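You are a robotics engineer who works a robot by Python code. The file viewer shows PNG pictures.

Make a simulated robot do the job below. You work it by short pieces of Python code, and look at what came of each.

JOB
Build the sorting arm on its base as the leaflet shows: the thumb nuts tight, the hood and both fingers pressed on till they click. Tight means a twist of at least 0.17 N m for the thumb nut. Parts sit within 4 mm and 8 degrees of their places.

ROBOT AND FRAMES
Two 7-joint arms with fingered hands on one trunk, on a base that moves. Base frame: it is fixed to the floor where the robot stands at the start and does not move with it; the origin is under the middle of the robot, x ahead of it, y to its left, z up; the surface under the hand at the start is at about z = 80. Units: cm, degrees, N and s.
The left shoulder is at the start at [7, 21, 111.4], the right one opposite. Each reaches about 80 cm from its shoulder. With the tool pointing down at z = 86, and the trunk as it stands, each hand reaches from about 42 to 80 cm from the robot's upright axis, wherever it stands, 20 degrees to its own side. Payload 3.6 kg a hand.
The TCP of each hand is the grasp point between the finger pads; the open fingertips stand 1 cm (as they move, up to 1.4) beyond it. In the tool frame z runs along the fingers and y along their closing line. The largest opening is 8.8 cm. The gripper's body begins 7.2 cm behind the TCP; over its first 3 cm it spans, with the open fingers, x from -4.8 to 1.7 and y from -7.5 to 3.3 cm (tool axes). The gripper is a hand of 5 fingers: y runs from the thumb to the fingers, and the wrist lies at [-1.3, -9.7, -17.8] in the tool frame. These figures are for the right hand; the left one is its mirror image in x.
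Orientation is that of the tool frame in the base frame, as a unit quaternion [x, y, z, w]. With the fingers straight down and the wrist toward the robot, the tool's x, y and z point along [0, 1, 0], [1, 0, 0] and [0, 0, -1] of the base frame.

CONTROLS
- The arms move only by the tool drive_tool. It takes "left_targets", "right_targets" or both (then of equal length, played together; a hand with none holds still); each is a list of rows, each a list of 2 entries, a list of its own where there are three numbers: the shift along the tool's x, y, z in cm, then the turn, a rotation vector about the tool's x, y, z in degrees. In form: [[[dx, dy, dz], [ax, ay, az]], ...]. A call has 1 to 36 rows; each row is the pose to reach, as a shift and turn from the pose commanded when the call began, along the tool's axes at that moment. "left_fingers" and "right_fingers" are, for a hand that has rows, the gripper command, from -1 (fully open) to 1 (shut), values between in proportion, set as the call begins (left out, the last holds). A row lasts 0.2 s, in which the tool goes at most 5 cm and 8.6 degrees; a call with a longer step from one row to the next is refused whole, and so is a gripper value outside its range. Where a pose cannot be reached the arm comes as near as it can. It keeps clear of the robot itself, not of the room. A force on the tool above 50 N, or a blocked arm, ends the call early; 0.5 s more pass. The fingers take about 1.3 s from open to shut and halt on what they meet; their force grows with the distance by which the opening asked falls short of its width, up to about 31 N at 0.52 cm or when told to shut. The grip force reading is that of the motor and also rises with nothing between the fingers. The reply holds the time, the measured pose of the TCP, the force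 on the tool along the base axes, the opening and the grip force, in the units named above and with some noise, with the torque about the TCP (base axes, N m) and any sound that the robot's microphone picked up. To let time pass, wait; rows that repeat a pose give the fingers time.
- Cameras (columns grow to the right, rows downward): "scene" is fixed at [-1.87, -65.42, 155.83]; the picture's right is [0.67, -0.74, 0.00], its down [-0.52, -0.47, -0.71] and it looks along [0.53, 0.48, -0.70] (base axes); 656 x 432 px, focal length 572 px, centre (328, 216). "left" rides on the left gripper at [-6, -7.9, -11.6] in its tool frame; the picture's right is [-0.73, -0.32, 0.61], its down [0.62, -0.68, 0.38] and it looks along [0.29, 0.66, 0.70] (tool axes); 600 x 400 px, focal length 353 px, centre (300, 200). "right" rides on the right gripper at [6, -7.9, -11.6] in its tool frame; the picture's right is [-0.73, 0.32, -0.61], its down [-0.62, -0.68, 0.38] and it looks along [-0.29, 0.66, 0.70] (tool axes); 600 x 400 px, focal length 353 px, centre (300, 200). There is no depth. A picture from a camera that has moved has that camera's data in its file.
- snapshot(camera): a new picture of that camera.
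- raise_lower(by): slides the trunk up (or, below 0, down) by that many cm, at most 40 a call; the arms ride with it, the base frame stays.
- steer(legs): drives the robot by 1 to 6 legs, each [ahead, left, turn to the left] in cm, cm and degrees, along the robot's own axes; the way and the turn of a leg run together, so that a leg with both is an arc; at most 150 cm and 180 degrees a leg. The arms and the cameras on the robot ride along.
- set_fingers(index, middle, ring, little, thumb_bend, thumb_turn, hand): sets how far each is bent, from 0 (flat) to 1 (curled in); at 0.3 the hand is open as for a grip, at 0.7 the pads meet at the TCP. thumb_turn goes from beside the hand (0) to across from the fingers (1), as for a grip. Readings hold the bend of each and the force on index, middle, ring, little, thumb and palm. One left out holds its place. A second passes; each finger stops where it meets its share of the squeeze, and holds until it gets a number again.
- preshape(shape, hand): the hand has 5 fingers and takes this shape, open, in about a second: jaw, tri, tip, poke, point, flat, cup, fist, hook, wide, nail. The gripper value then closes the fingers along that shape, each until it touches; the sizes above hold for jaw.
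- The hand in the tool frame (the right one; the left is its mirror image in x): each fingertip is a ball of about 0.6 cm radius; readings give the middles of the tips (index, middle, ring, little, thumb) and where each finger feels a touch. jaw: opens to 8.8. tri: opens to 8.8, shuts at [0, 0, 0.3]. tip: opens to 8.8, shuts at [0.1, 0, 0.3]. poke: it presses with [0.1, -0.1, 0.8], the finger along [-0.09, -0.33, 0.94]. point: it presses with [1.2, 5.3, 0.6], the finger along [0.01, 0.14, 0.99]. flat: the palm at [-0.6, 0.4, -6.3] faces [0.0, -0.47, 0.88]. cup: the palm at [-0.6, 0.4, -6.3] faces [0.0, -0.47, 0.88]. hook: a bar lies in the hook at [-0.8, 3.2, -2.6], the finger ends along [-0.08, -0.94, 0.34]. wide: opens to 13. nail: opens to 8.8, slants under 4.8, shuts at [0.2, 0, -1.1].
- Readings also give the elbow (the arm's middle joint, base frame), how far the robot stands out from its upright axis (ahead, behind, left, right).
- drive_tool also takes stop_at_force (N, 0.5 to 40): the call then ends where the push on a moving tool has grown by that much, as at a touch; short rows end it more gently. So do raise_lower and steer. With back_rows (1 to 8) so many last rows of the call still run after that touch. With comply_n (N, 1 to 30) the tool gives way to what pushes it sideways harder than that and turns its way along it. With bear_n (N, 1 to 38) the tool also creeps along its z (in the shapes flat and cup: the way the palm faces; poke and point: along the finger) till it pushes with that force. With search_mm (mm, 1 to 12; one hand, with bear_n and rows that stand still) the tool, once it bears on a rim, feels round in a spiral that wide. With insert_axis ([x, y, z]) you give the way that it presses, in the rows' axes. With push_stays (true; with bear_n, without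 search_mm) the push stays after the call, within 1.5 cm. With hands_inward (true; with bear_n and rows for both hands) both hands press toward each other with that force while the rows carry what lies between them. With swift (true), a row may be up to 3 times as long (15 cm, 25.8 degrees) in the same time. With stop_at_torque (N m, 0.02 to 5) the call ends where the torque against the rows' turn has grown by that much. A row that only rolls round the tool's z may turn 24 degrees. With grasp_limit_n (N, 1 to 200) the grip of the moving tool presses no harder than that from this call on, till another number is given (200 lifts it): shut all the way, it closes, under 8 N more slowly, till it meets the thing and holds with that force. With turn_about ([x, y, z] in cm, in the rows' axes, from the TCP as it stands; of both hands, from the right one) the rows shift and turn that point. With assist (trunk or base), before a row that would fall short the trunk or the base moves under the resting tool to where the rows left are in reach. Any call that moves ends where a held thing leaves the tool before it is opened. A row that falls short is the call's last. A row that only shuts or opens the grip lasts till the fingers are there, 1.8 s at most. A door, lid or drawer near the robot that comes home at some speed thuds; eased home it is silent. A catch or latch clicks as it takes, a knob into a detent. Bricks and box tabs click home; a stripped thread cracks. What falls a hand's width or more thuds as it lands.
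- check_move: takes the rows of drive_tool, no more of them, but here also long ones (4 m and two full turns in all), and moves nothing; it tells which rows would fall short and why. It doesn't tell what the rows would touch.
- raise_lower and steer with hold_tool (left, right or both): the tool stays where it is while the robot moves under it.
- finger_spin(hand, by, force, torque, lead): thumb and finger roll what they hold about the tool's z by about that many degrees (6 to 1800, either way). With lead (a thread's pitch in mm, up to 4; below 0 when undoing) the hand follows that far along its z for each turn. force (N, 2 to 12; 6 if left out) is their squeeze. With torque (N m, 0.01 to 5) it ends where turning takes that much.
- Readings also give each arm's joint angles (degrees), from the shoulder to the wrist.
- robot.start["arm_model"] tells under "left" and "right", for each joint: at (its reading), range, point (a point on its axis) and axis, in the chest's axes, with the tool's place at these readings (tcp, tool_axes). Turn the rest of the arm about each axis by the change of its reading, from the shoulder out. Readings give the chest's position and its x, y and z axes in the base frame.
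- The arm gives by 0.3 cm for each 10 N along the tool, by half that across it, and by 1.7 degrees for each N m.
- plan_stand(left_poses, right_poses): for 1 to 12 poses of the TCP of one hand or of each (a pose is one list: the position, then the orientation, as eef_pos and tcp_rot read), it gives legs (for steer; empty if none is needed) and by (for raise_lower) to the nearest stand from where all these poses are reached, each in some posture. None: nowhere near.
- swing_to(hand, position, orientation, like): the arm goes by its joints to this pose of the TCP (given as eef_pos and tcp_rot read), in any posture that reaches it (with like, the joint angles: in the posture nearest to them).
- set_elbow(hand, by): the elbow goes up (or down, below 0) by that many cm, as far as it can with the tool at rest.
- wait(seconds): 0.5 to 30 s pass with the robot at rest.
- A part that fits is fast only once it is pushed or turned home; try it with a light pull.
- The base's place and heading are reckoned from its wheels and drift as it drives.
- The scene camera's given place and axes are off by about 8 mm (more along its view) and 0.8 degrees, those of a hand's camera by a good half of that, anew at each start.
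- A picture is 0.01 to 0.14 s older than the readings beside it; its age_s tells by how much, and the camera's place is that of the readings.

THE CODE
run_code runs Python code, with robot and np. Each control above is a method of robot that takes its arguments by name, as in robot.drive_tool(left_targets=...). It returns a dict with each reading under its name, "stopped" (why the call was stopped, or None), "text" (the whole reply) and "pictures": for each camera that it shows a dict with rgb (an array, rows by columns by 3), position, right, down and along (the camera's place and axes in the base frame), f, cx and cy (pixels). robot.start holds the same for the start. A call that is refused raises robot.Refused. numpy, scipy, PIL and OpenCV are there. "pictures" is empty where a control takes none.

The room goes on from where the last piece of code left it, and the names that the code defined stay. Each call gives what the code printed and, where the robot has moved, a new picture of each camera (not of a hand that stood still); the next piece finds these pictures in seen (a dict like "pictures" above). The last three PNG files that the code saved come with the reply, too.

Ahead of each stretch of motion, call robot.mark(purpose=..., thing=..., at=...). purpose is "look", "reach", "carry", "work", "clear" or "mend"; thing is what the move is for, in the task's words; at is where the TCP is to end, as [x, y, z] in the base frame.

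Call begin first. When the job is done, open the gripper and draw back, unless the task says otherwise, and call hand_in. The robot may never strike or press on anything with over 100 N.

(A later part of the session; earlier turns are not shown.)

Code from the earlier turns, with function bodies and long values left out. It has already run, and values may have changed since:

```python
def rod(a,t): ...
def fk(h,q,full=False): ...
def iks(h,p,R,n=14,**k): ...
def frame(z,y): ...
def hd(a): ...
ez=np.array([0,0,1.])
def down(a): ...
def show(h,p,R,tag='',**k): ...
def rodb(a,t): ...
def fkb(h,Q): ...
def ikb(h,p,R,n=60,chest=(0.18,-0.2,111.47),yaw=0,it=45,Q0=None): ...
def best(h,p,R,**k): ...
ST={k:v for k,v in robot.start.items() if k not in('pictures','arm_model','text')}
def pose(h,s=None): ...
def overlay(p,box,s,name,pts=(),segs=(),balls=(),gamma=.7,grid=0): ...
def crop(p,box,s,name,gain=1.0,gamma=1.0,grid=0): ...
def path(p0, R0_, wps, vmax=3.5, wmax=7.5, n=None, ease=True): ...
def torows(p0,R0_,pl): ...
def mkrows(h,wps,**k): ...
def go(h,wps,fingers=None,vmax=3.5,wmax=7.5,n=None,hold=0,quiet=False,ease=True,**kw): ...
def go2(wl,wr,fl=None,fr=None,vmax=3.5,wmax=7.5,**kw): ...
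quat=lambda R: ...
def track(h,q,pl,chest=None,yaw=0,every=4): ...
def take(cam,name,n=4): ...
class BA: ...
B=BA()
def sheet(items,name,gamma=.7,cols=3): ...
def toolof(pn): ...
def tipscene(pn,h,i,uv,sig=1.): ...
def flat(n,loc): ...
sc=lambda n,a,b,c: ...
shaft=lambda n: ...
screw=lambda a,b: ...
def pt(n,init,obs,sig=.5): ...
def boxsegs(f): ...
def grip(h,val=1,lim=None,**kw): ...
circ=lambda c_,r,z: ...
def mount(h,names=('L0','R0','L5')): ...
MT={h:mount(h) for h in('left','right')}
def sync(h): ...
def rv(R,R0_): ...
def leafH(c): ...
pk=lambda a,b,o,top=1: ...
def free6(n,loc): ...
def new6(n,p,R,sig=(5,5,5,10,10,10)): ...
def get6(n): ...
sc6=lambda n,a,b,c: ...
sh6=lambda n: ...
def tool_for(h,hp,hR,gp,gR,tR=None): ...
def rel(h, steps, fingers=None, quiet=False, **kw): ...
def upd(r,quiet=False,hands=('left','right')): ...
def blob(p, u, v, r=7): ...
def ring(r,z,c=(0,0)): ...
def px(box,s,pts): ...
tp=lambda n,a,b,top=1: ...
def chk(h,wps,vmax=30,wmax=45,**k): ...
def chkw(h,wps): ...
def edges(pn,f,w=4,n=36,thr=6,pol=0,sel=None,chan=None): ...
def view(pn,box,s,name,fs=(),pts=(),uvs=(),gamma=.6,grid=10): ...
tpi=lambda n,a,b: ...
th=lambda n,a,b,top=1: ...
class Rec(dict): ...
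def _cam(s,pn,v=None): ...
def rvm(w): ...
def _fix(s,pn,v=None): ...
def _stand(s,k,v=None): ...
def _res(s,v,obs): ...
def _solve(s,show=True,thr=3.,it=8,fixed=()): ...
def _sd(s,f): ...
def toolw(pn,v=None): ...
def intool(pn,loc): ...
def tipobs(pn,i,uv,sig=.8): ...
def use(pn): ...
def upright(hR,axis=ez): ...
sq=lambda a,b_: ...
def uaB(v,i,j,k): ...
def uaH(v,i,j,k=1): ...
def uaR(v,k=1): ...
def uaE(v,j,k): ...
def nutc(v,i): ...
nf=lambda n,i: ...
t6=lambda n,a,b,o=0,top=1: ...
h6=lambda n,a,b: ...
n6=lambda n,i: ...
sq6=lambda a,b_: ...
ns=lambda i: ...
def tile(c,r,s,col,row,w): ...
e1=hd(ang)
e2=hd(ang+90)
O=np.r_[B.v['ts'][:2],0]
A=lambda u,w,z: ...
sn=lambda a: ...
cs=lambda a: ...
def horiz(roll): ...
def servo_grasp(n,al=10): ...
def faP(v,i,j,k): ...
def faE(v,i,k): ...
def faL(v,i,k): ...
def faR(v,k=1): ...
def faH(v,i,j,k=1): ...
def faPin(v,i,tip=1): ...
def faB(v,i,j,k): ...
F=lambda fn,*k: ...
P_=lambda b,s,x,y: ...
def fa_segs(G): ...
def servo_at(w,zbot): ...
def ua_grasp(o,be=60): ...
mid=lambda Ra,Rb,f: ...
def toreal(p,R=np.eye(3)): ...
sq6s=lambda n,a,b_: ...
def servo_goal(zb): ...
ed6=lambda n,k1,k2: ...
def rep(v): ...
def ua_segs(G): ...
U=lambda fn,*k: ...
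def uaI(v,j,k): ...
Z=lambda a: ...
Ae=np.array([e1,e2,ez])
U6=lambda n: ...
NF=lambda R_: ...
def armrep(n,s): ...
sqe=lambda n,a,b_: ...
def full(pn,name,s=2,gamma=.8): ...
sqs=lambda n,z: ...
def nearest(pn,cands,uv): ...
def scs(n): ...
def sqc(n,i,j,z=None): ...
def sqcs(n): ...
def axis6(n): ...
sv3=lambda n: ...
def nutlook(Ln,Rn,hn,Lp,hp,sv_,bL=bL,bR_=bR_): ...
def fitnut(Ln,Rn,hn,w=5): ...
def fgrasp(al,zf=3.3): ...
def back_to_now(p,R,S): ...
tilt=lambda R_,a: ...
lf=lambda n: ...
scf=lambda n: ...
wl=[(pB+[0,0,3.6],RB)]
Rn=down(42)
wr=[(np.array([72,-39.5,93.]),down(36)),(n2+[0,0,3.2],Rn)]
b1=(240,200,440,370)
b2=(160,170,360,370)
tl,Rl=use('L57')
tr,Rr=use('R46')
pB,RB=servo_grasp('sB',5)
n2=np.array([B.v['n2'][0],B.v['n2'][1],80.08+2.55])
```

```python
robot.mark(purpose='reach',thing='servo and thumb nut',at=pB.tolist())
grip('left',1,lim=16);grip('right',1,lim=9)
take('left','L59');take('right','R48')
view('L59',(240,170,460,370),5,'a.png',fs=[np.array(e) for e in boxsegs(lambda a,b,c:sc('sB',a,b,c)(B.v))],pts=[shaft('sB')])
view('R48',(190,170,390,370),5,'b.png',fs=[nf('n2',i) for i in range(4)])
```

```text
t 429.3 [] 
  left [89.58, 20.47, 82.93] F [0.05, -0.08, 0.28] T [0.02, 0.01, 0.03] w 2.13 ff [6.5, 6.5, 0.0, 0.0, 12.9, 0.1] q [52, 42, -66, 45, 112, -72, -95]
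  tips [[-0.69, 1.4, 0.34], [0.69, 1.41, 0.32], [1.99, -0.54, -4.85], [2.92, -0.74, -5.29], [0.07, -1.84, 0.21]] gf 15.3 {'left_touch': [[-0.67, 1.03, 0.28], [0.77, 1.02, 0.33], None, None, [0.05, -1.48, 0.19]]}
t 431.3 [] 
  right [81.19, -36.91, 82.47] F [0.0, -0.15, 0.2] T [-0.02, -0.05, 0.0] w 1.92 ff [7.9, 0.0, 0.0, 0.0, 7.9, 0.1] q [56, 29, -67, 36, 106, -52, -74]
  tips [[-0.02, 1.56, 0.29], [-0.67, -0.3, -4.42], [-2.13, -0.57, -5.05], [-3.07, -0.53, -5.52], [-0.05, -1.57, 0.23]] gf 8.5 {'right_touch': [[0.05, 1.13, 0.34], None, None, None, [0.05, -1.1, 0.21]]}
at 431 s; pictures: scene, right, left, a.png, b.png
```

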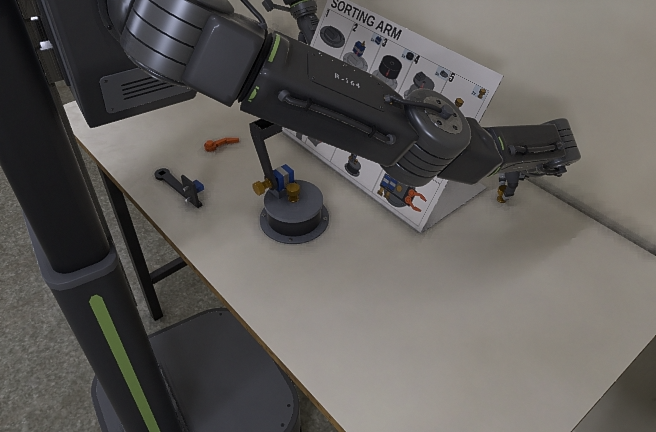

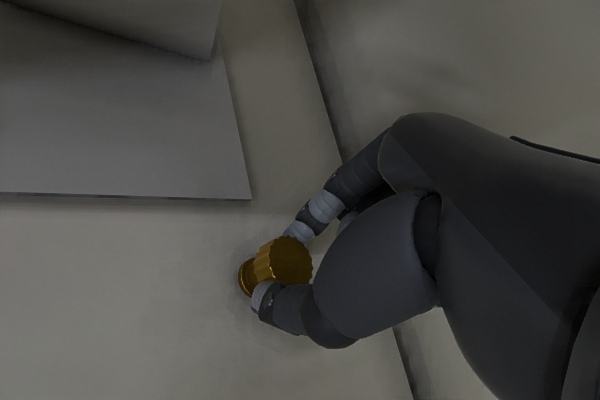

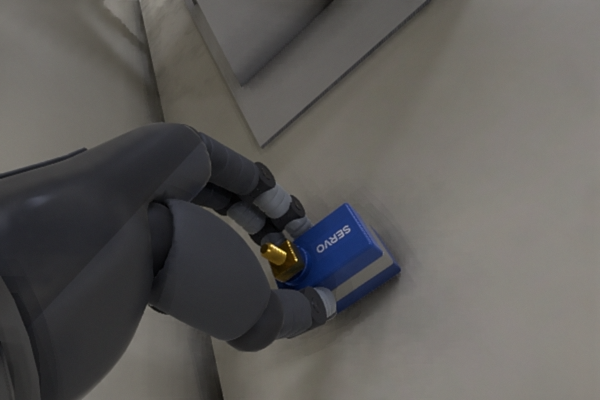

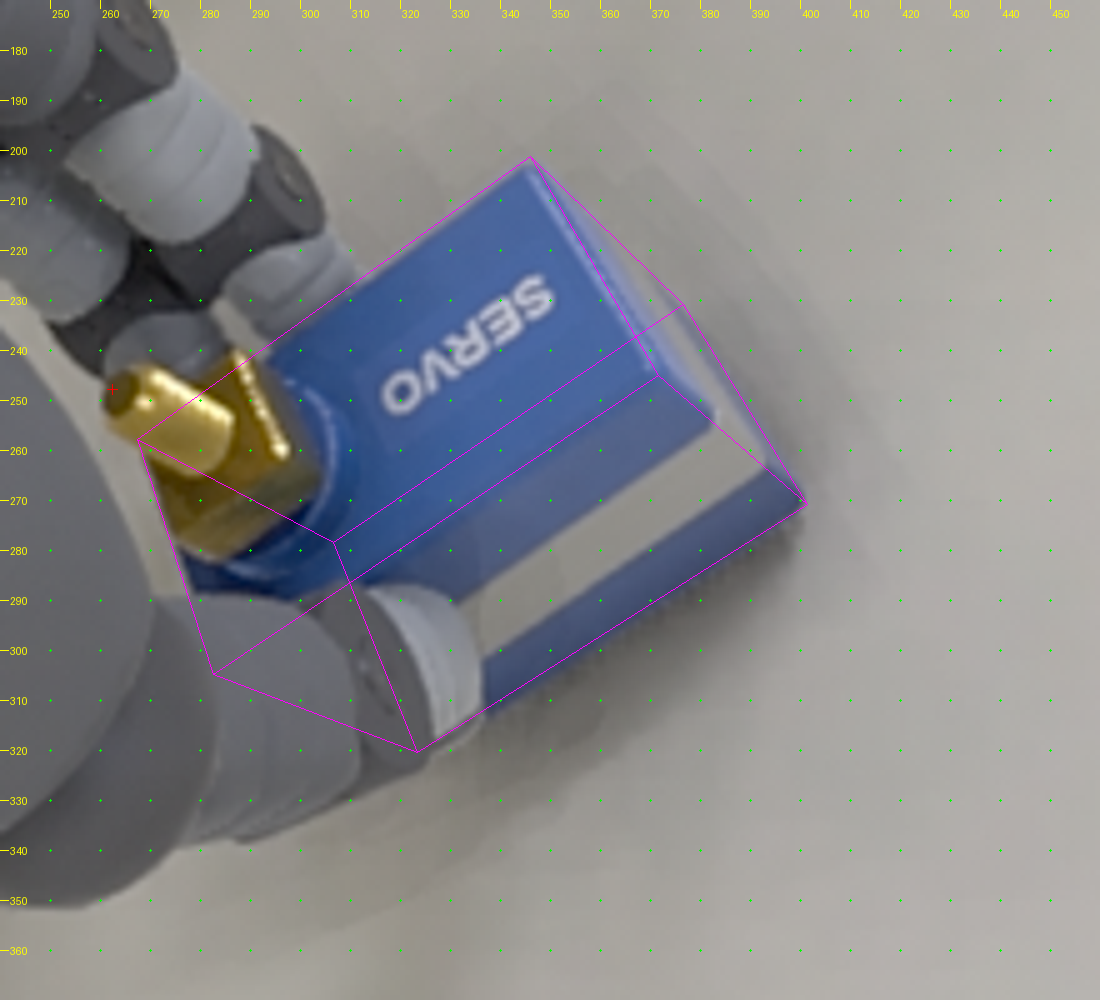

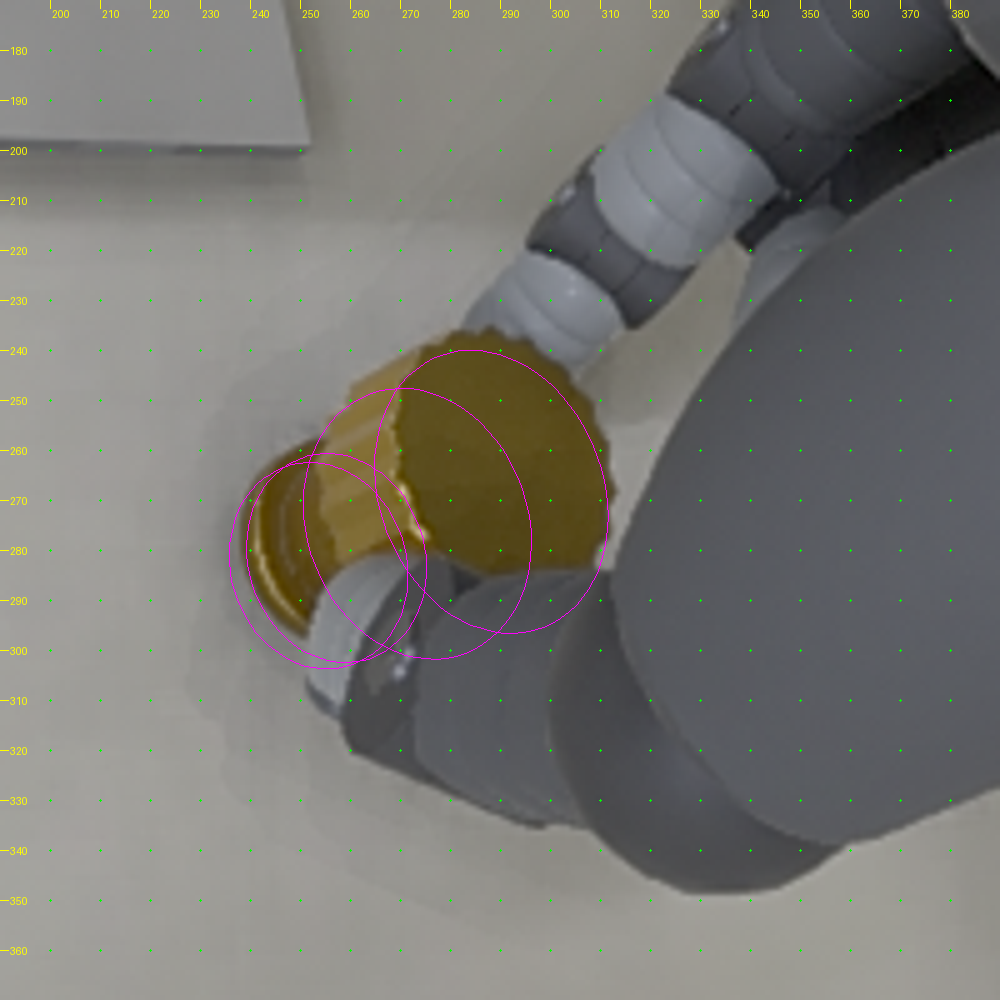

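```python
tl,Rl=use('L59');tr,Rr=use('R48')
wl=[(tl+[0,0,4],Rl),(tl+[-5,2.5,13],Rl)]
wr=[(tr+[0,0,4],Rr),(np.array([72,-39.5,94.]),down(42)),(np.array([60,-41,101.]),down(35))]
chk('left',wl,vmax=4,wmax=10);chk('right',wr,vmax=6,wmax=12)
robot.mark(purpose='carry',thing='servo and thumb nut',at=wl[-1][0].tolist())
go2(wl,wr,vmax=3.2)
take('left','L60');take('right','R49')
print(ST['left_fingertips'],ST['right_fingertips'])
```

```text
check left 4 every row is in reach
check right 6 every row is in reach
t 434.1 [] 
  left [84.55, 22.99, 95.96] F [1.5, 1.1, -0.8] T [0.0, 0.01, 0.02] w 1.86 ff [7.1, 7.4, 0.0, 0.0, 14.5, 0.0] q [54, 66, -64, 83, 114, -74, -75]
  right [59.69, -41.19, 101.15] F [0.4, 0.1, -0.6] T [0.01, -0.02, -0.01] w 2.0 ff [7.9, 0.1, 0.1, 0.0, 7.8, 0.1] q [53, 89, -67, 110, 109, -47, -43]
[[-0.55, 1.34, 0.36], [0.83, 1.38, 0.35], [2.14, -0.37, -5.46], [3.14, -0.47, -5.88], [-0.03, -1.81, 0.24]] [[0.07, 1.48, 0.28], [-0.74, -0.24, -4.87], [-2.05, -0.41, -5.42], [-3.11, -0.45, -5.89], [-0.05, -1.57, 0.23]]
at 434 s; pictures: scene, right, left
```

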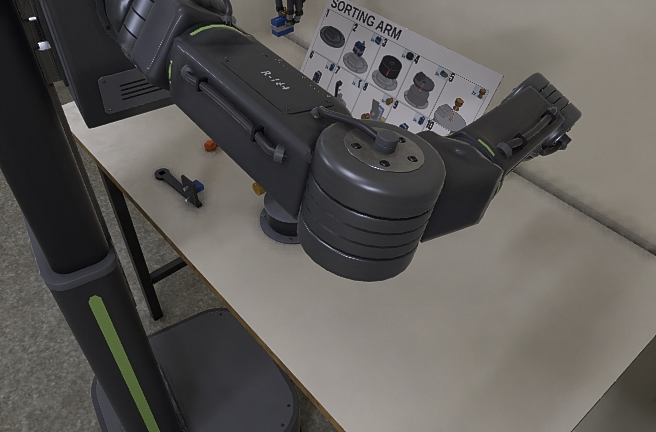

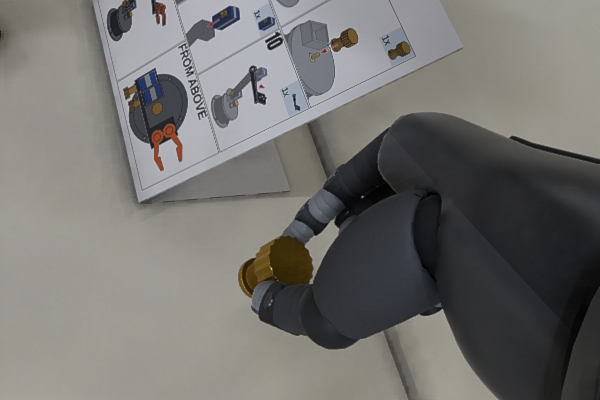

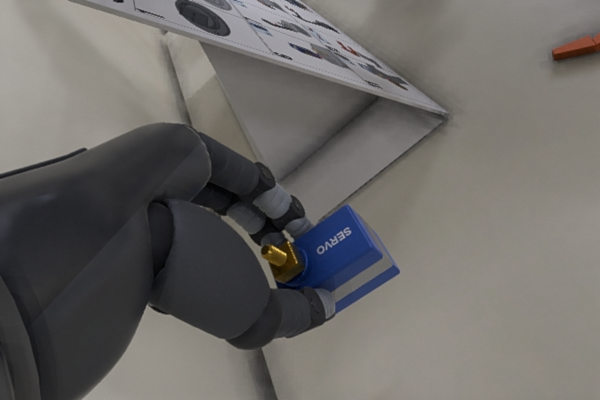

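```python
x,y,h=ST['robot x, y, heading'];d=np.array([10-x,-2-y,0]);leg=rod([0,0,1],-np.radians(h/2))@d;print(leg)
robot.mark(purpose='carry',thing='servo and thumb nut',at=[58,31,103])
r=upd(robot.steer(legs=[[round(leg[0],1),round(leg[1],1),-h]]),quiet=True)
r=upd(robot.raise_lower(by=7));print(r['robot x, y, heading'],r['chest position'])
STAND=4;B.par('stand4',B.v['stand3'],np.array([.5,.5,.5]))
take('left','L61');take('right','R50');take('scene','S19')
```

```text
[-18.39 -10.42   0.  ]
t 437.9 [] 
  left [56.98, 31.33, 102.99] F [0.5, 0.1, -0.2] T [0.01, 0.0, 0.01] w 1.76 ff [7.1, 7.5, 0.0, 0.0, 14.5, 0.1] q [54, 66, -63, 84, 114, -74, -75]
  right [52.52, -37.55, 108.11] F [-0.5, -0.1, -0.9] T [0.0, -0.02, -0.02] w 2.0 ff [7.9, 0.0, 0.0, 0.0, 8.0, 0.0] q [52, 89, -65, 110, 109, -47, -43]
[9.82, -1.53, -0.3] [10.23, -1.66, 133.54]
at 438 s; pictures: scene, right, left
```

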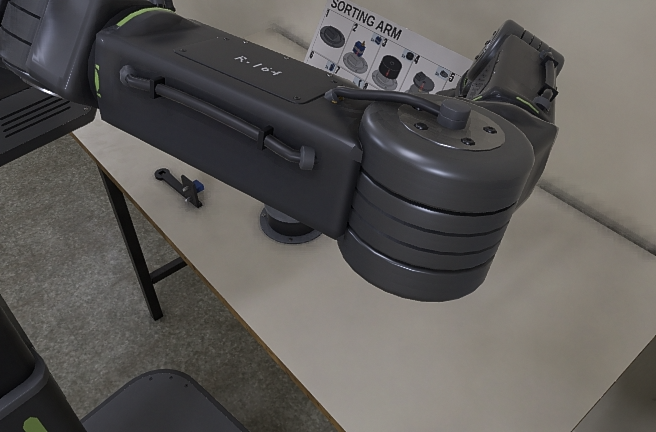

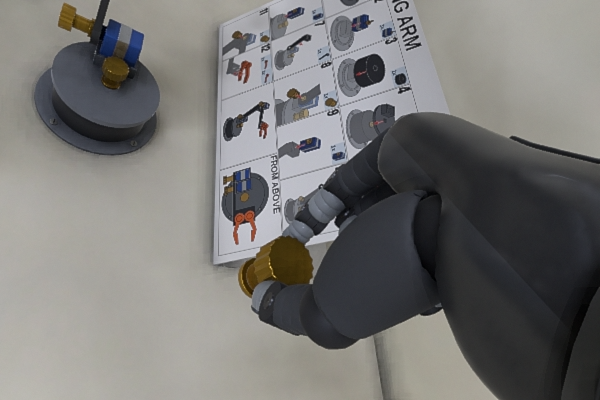

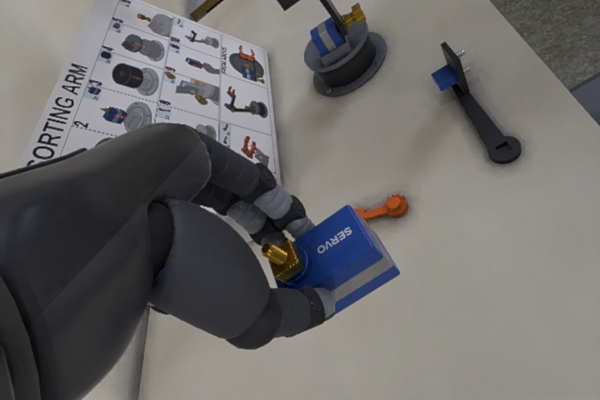

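```python
scr=[screw(a,b) for a in(1,-1) for b in(1,-1)]
b1=(20,0,260,280);b2=(260,0,480,130)
view('R50',b1,4,'a.png',pts=scr+[lf('lfBR'),lf('lfBRc'),lf('lfBL')])
view('L61',b2,6,'b.png',pts=scr+[lf('lfBR'),lf('lfBRc')]+[F(faPin,0),F(faPin,1)])
# upper arm pose now
sp,sR=get6('sA5');UFs=sR@np.diag([1,-1,-1.])
new6('uF',sqc('sA5',0,0)(B.v),UFs,sig=(.2,.2,.2,3,3,3))
b3=(100,220,280,400)
G=U6('uF');rim=lambda v:np.array([G(uaI,j,k)(v) for j,k in((1,0),(1,1),(-1,1),(-1,0),(1,0))])
view('R43',b3,6,'c.png',fs=ua_segs(G)+[rim]+sv3('sA5'))
```

```text
at 438 s; pictures: a.png, b.png, c.png
```

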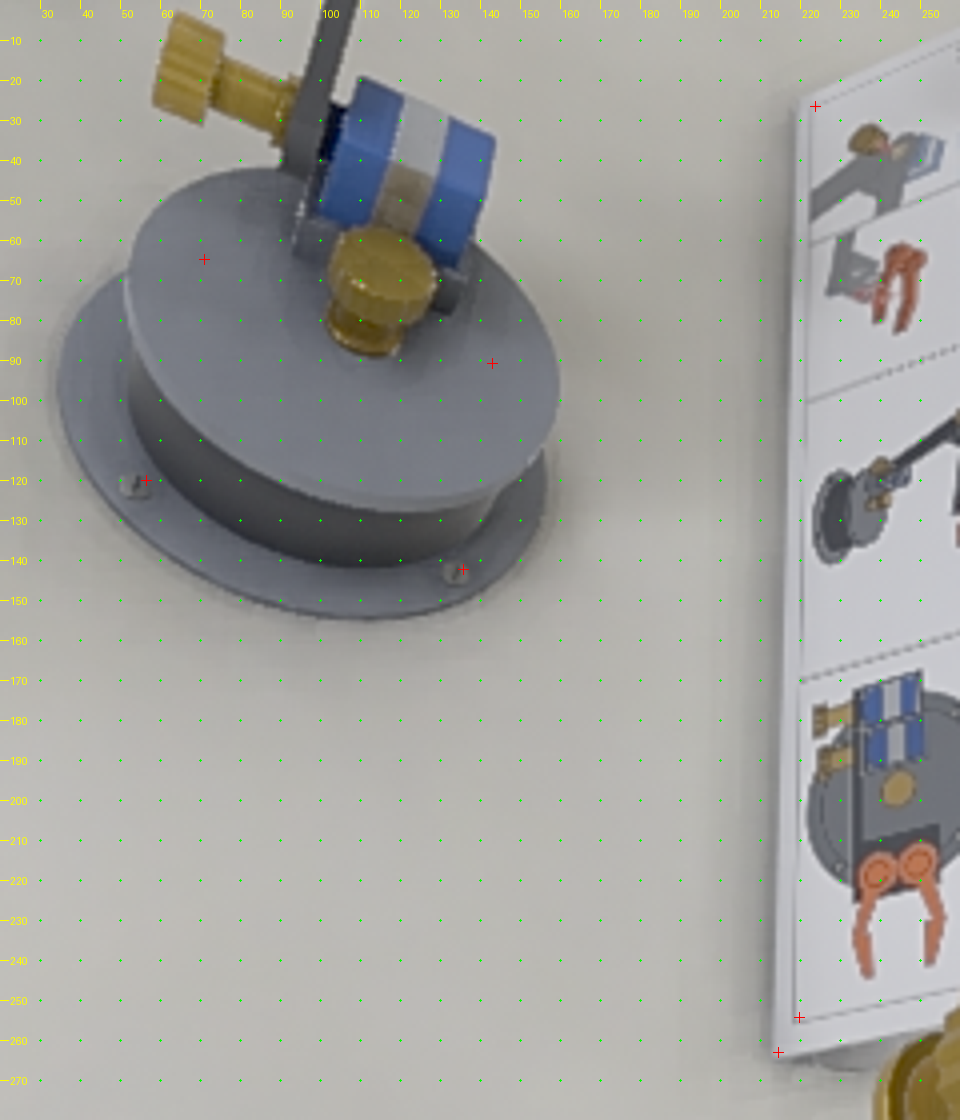

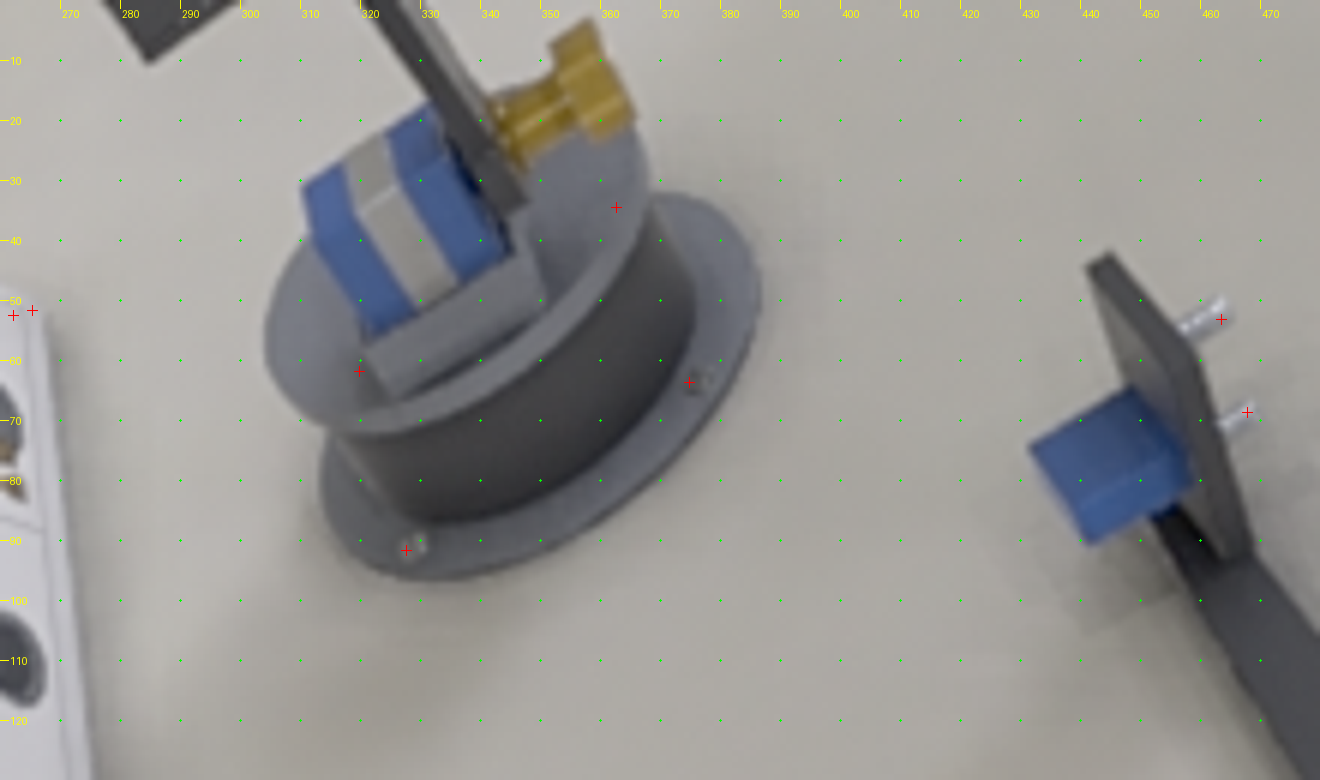

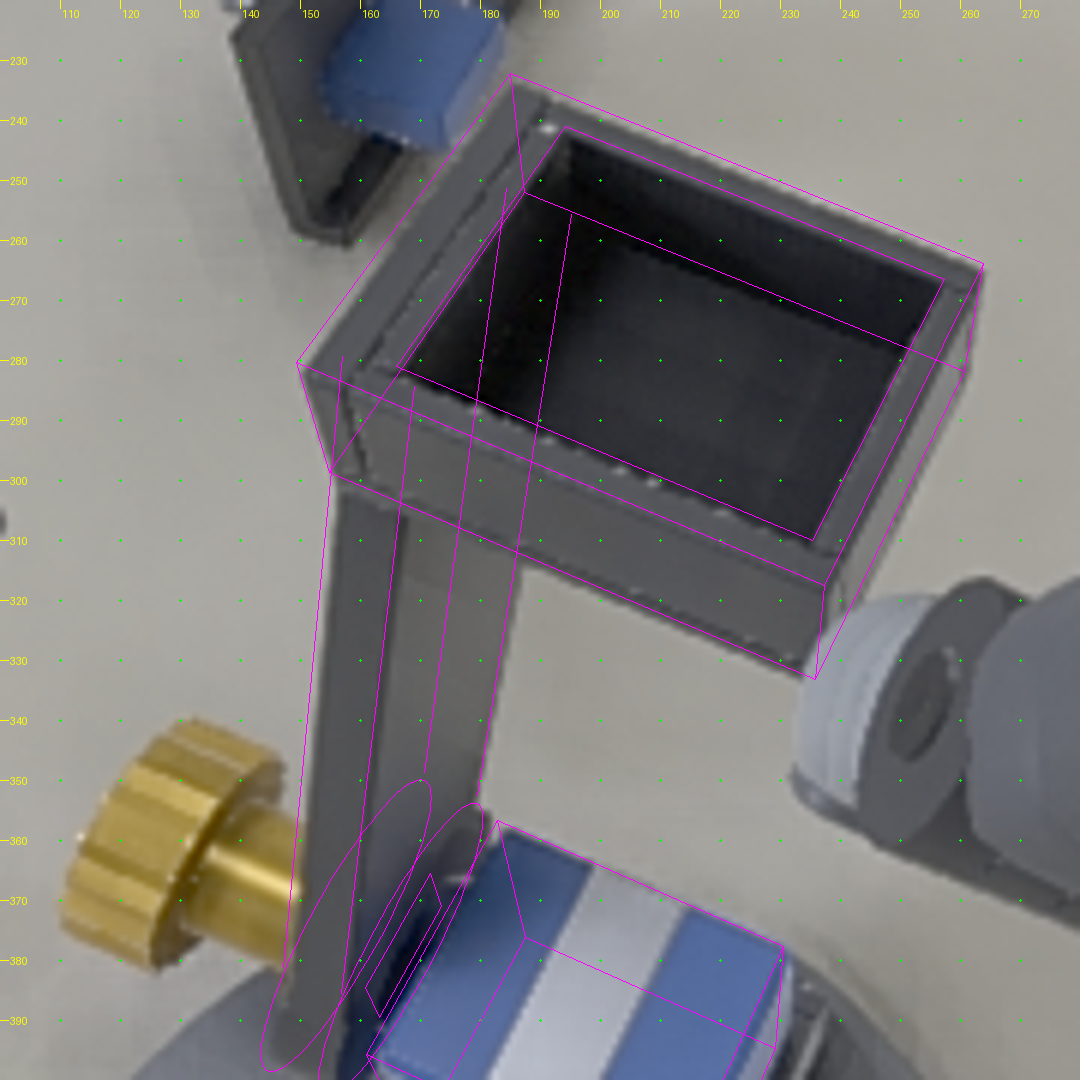

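```python
for q in [(135,486),(455,573)]:
    uv=P_(b1,4,*q);B.add('R50',nearest('R50',scr,uv),uv,.5,'scr')
B.add('R50',lf('lfBR'),P_(b1,4,794,1021),.5,'lf');B.add('R50',lf('lfBRc'),P_(b1,4,774,1058),.7,'lf')
for q in [(413,546),(697,380)]:
    uv=P_(b2,6,*q);B.add('L61',nearest('L61',scr,uv),uv,.6,'scr')
B.add('L61',F(faPin,1),P_(b2,6,1228,306),.6,'pin');B.add('L61',F(faPin,0),P_(b2,6,1256,408),.6,'pin')
ucs=lambda n:[U6(n)(uaB,i,j,k) for i in(0,1) for j in(1,-1) for k in(0,2)]
uis=lambda n:[U6(n)(uaI,j,k) for j in(1,-1) for k in(0,1)]
for q in [(514,78),(984,268),(303,368),(826,590),(815,682),(336,482)]:
    uv=P_(b3,6,*q);B.add('R43',nearest('R43',ucs('uF'),uv),uv,.5,'uF')
for q in [(568,132),(945,283),(812,544),(402,373)]:
    uv=P_(b3,6,*q);B.add('R43',nearest('R43',uis('uF'),uv),uv,.5,'uF')
uv=P_(b2,6,150,64);B.add('L61',nearest('L61',ucs('uF'),uv),uv,.6,'uF')
# servo in hand
t59,R59=toolw('L59');sP=np.array([B.v['sB'][0],B.v['sB'][1],80.08]);sR_=rod([0,0,1],np.radians(B.v['sB'][2]))
t61,R61=toolw('L61');new6('hB',t61+R61@R59.T@(sP-t59),R61@R59.T@sR_,sig=(.3,.3,.3,4,4,4))
b4=(240,190,420,330)
view('L61',b4,7,'a.png',fs=sv3('hB'),pts=[sh6('hB')])
```

```text
nearest 3 3.1
  nearest 1 2.3
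  nearest 0 1.3
  nearest 2 1.3
  nearest 6 1.0
  nearest 7 0.7
  nearest 4 1.4
  nearest 5 0.8
  nearest 1 0.4
  nearest 0 1.9
  nearest 2 1.1
  nearest 3 0.6
  nearest 1 0.5
  nearest 0 1.4
  nearest 3 2.7
at 438 s; pictures: a.png
```

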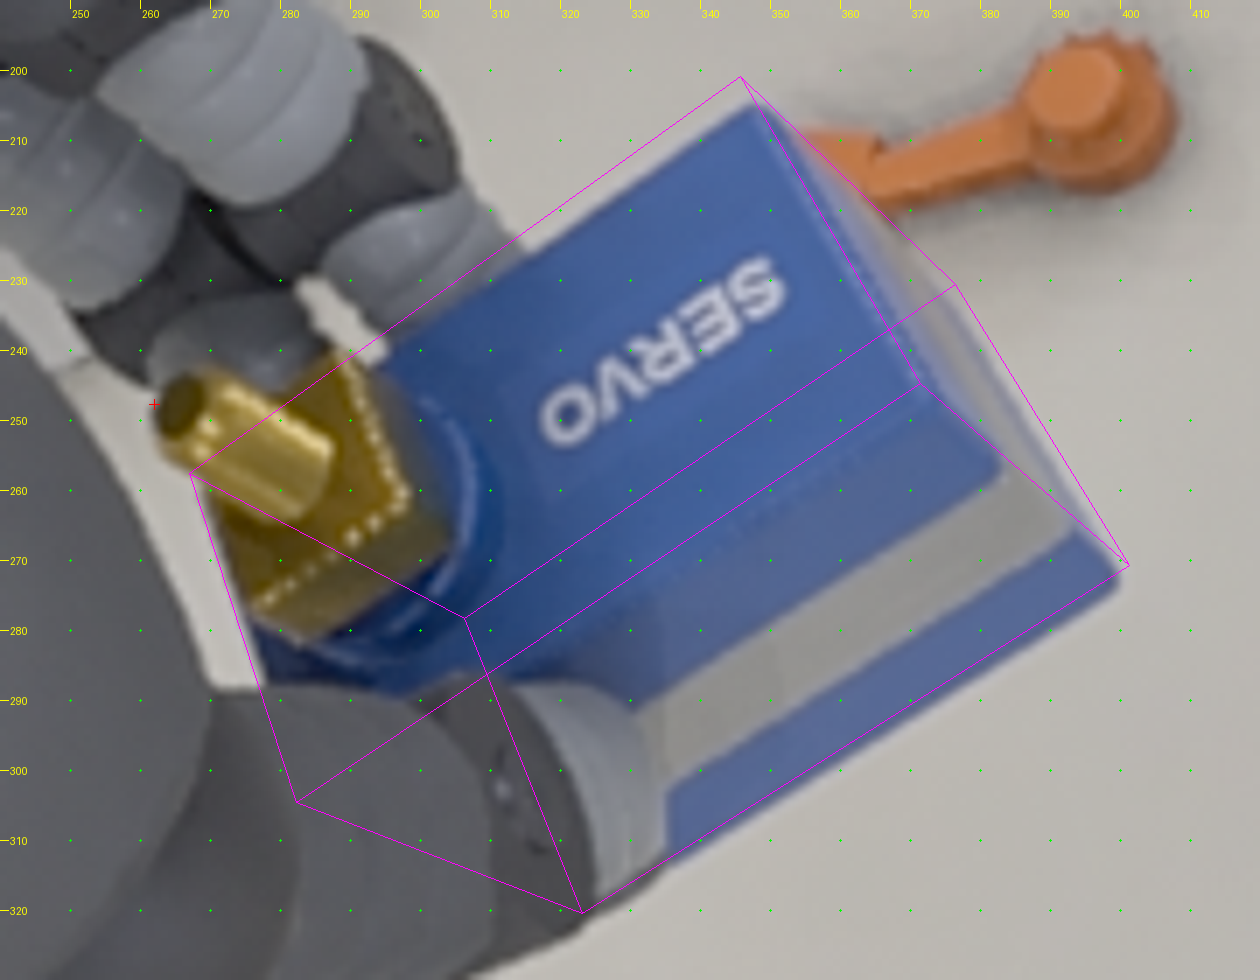

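```python
B.add('L61',sc6('hB',-1,-1,1),P_(b4,7,755,100),.7,'hB') if False else None
for q in [(755,100),(1122,585)]:
    uv=P_(b4,7,*q);B.add('L61',nearest('L61',scs('hB'),uv),uv,.7,'hB')
B.add('L61',sh6('hB'),P_(b4,7,178,408),.8,'hB')
B.solve(show=['stand4','uF','upk','ua','fp','hB'])
def sgoal(h,n='uF'):
    uP,uR=get6(n);v=B.v
    return uP+uR@[v['ua'][1]+h+v['servo'][0]/2,v['ua'][2],(v['upk'][0]+v['upk'][1])/2+v['servo'][2]/2],uR@np.diag([1,-1,-1.])
tl,Rl=use('L61');tr,Rr=use('R50')
ph,Rh=tool_for('left',*get6('hB'),*sgoal(.9));print(ph,Ae@Rh)
wl=[(np.array([53,18,105.]),mid(Rl,Rh,.45)),(ph+2.5*ez+5*e2-1*e1,mid(Rl,Rh,.9)),(ph+1*ez,Rh),(ph,Rh)]
chk('left',wl,vmax=5,wmax=10)
for pw,r_ in [((-8,-6,106),0),((-8,-6,104),-20),((-6,-7,105),-30)]:
    Rw=horiz(r_);pw=A(*pw)
    wr=[(np.array([50,-28,106.]),mid(Rr,Rw,.5)),(pw,Rw)];chk('right',wr,vmax=5,wmax=10);print(best('right',pw,Rw,chest=(10.2,-1.7,133.5)))
```

```text
nearest 7 3.9
  nearest 4 2.9
stand4 [0.24 0.18 0.29] +- [0.08 0.1  0.19]
uF [48.76 -7.32 88.33 -0.02 -0.18 -0.  ] +- [0.09 0.11 0.08 0.52 0.49 0.29]
upk [0.7  4.26 1.26] +- [0.02 0.02 0.01]
ua [ 8.13 10.06 -3.    1.54  4.5   0.65  1.52  0.6   1.25] +- [0.04 0.04 0.05 0.01 0.02 0.02 0.01 0.01 0.01]
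fp [11.26  1.83  4.44  1.79] +- [0.11 0.1  0.1  0.06]
hB [56.1  31.56 99.91 -0.1  -1.3  -0.73] +- [0.15 0.14 0.17 0.98 1.32 1.69]
rms 0.72 [('S3', 'ua', [2.2, -1.5]), ('R0', 'ua', [3.4, -2.2]), ('S9', 'f', [-2.4, -1.3]), ('L36', 'ts', [2.4, 1.2]), ('R25', 'ua', [1.0, -2.3]), ('L40', 'hU', [3.5, 0.3]), ('L40', 'hU', [3.1, 0.9])]
[ 50.3  -4.4 102.4] [[ 0.11 -0.02  0.99]
 [ 0.02 -1.   -0.02]
 [ 0.99  0.03 -0.11]]
check left 10 every row is in reach
check right 10 right hand would fall short: row 7, 8 (row 7: joint 4 at its end (1 is at the shoulder); short by 1.6 cm and 5.0 degrees; another posture of the arm reaches the last pose; with assist the robot looks for a place from which the rows are in reach)
  6
check right 11 right hand would fall short: row 7, 8, 9, 10, 11 (row 7: joint 4 at its end (1 is at the shoulder); short by 2.1 cm and 7.0 degrees; another posture of the arm reaches the last pose; with assist the robot looks for a place from which the rows are in reach)
  4
check right 11 right hand would fall short: row 7, 8, 9, 10, 11 (row 7: joint 4 at its end (1 is at the shoulder); short by 2.3 cm and 10.0 degrees; another posture of the arm reaches the last pose; with assist the robot looks for a place from which the rows are in reach)
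  -
at 438 s; pictures: scene
```

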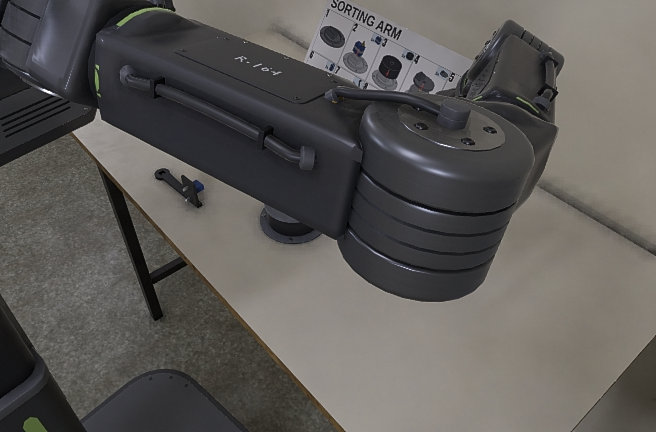

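```python
CH=(10.2,-1.7,133.5)
pkc=U6('uF')(lambda v:[v['ua'][1],v['ua'][2],2.5])(B.v);print(pkc)
def camview(h,p,R,X):
    tt,RR,_=MT[h];o=p+R@tt;Rc=R@RR;d=Rc.T@(np.array(X)-o);return (np.array([300,200])+353*d[:2]/d[2]).round(),d[2].round(1),o
res=[]
for psi in (0,15,30):
  for th in (10,25,40):
    for r_ in (0,25,50):
        Rw=rod(ez,np.radians(psi))@rod(e2,np.radians(th))@horiz(r_)
        pw=pkc-Rw@[5,6,10]
        m=best('right',pw,Rw,chest=CH);uv,d,o=camview('right',pw,Rw,pkc)
        print(psi,th,r_,m,'tcp',(Ae@(pw-O)).round(0),'cam',(Ae@(o-O)).round(0),uv,d)
```

```text
[51.7  -4.61 98.35]
0 10 0   4 tcp [ -9.   0. 105.] cam [-22.  -8. 101.] [186. 193.] 24.4
0 10 25  17 tcp [-10.  -1. 102.] cam [-23.  -6.  95.] [186. 193.] 24.4
0 10 50  32 tcp [-10.  -2.  99.] cam [-23.  -2.  91.] [186. 193.] 24.4
0 25 0   - tcp [ -7.   0. 107.] cam [-20.  -8. 107.] [186. 193.] 24.4
0 25 25   4 tcp [ -8.  -1. 104.] cam [-23.  -6. 101.] [186. 193.] 24.4
0 25 50  17 tcp [-10.  -2. 101.] cam [-25.  -2.  97.] [186. 193.] 24.4
0 40 0   - tcp [ -5.   0. 109.] cam [-17.  -8. 111.] [186. 193.] 24.4
0 40 25   - tcp [ -7.  -1. 106.] cam [-21.  -6. 107.] [186. 193.] 24.4
0 40 50   3 tcp [ -9.  -2. 104.] cam [-24.  -2. 104.] [186. 193.] 24.4
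15 10 0   5 tcp [ -7.  -2. 105.] cam [-17. -13. 101.] [186. 193.] 24.4
15 10 25  19 tcp [ -7.  -4. 102.] cam [-19. -11.  95.] [186. 193.] 24.4
15 10 50  33 tcp [-8. -4. 99.] cam [-21.  -8.  91.] [186. 193.] 24.4
15 25 0   - tcp [ -5.  -1. 107.] cam [-16. -12. 107.] [186. 193.] 24.4
15 25 25   6 tcp [ -6.  -3. 104.] cam [-19. -11. 101.] [186. 193.] 24.4
15 25 50  17 tcp [ -7.  -4. 101.] cam [-22.  -8.  97.] [186. 193.] 24.4
15 40 0   - tcp [ -3.  -1. 109.] cam [-13. -12. 111.] [186. 193.] 24.4
15 40 25   - tcp [ -4.  -3. 106.] cam [-17. -11. 107.] [186. 193.] 24.4
15 40 50   3 tcp [ -6.  -3. 104.] cam [-21.  -8. 104.] [186. 193.] 24.4
30 10 0  13 tcp [ -5.  -3. 105.] cam [-12. -17. 101.] [186. 193.] 24.4
30 10 25  27 tcp [ -5.  -5. 102.] cam [-14. -16.  95.] [186. 193.] 24.4
30 10 50  34 tcp [-5. -6. 99.] cam [-16. -12.  91.] [186. 193.] 24.4
30 25 0   7 tcp [ -3.  -2. 107.] cam [-11. -16. 107.] [186. 193.] 24.4
30 25 25  15 tcp [ -4.  -4. 104.] cam [-14. -16. 101.] [186. 193.] 24.4
30 25 50  23 tcp [ -5.  -5. 101.] cam [-17. -13.  97.] [186. 193.] 24.4
30 40 0   8 tcp [ -1.  -1. 109.] cam [ -8. -14. 111.] [186. 193.] 24.4
30 40 25   9 tcp [ -2.  -4. 106.] cam [-12. -15. 107.] [186. 193.] 24.4
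30 40 50  11 tcp [ -4.  -5. 104.] cam [-17. -13. 104.] [186. 193.] 24.4
at 438 s; pictures: none, as the robot has not moved
```

```python
Rw=rod(ez,np.radians(32))@rod(e2,np.radians(18))@horiz(25);pw=pkc-Rw@[5,7.5,11];print(Ae@(pw-O),camview('right',pw,Rw,pkc),best('right',pw,Rw,chest=CH))
for pm,f in [((52,-27,104),.5),((53,-25,103),.4),((54,-22,103),.3)]:
    wr=[(np.array(pm,float),mid(Rr,Rw,f)),(pw,Rw)];chk('right',wr,vmax=5,wmax=10)
W2=(A(-11.5,6.2,100.2),horiz(30))
chk('right',wr+[W2,(A(-6,6.2,100.2),horiz(30)),(A(-6,6.2,100.2),horiz(62))],vmax=5,wmax=10)
```

```text
[ -3.96  -6.69 103.04] (array([191., 184.]), np.float64(26.1), array([ 35.66, -26.78,  98.28]))  22
check right 8 every row is in reach
check right 8 every row is in reach
check right 9 every row is in reach
check right 17 every row is in reach
at 438 s; pictures: scene
```

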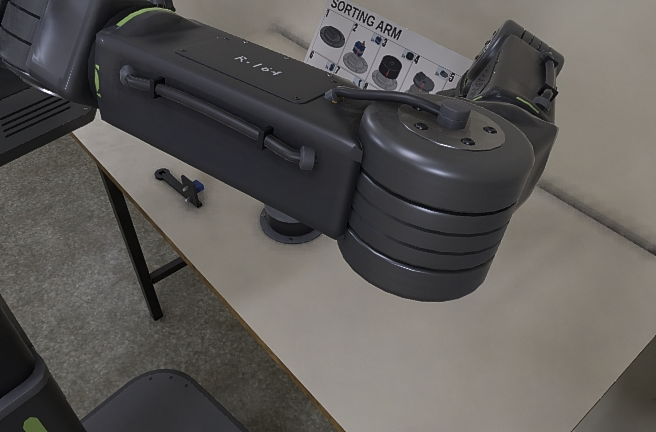

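```python
Rw=rod(ez,np.radians(32))@rod(e2,np.radians(22))@horiz(25);pw=pkc-Rw@[5,7.5,11]
wr=[(np.array([52,-27,105.]),mid(Rr,Rw,.5)),(pw,Rw)];chk('right',wr,vmax=5,wmax=10)
robot.mark(purpose='carry',thing='servo',at=ph.tolist())
go2(wl,wr,vmax=3.2,wmax=7)
take('left','L62');take('right','R51');take('scene','S20')
t61,R61=toolw('L61');p_,R_=get6('hB');t62,R62=toolw('L62')
new6('hB2',t62+R62@R61.T@(p_-t61),R62@R61.T@R_,sig=(.3,.3,.3,4,4,4))
b1=(240,130,460,330);b2=(130,100,290,260)
view('L62',b1,6,'a.png',fs=sv3('hB2')+ua_segs(U6('uF')),pts=[sh6('hB2')])
view('R51',b2,7,'b.png',fs=sv3('hB2')+ua_segs(U6('uF')),pts=[sh6('hB2')])
```

```text
check right 8 every row is in reach
t 443.6 [] 
  left [50.31, -4.92, 102.46] F [0.6, -0.8, -0.9] T [0.0, 0.01, 0.01] w 1.77 ff [7.8, 7.7, 0.0, 0.1, 15.4, 0.0] q [-2, 28, -52, 120, -36, -15, -34]
  right [46.33, -16.83, 103.6] F [-0.6, 0.2, -0.7] T [-0.03, 0.0, 0.0] w 2.07 ff [7.2, 0.0, 0.1, 0.0, 7.3, 0.0] q [-32, 28, 4, 125, 109, -45, -141]
at 444 s; pictures: scene, right, left, a.png, b.png
```

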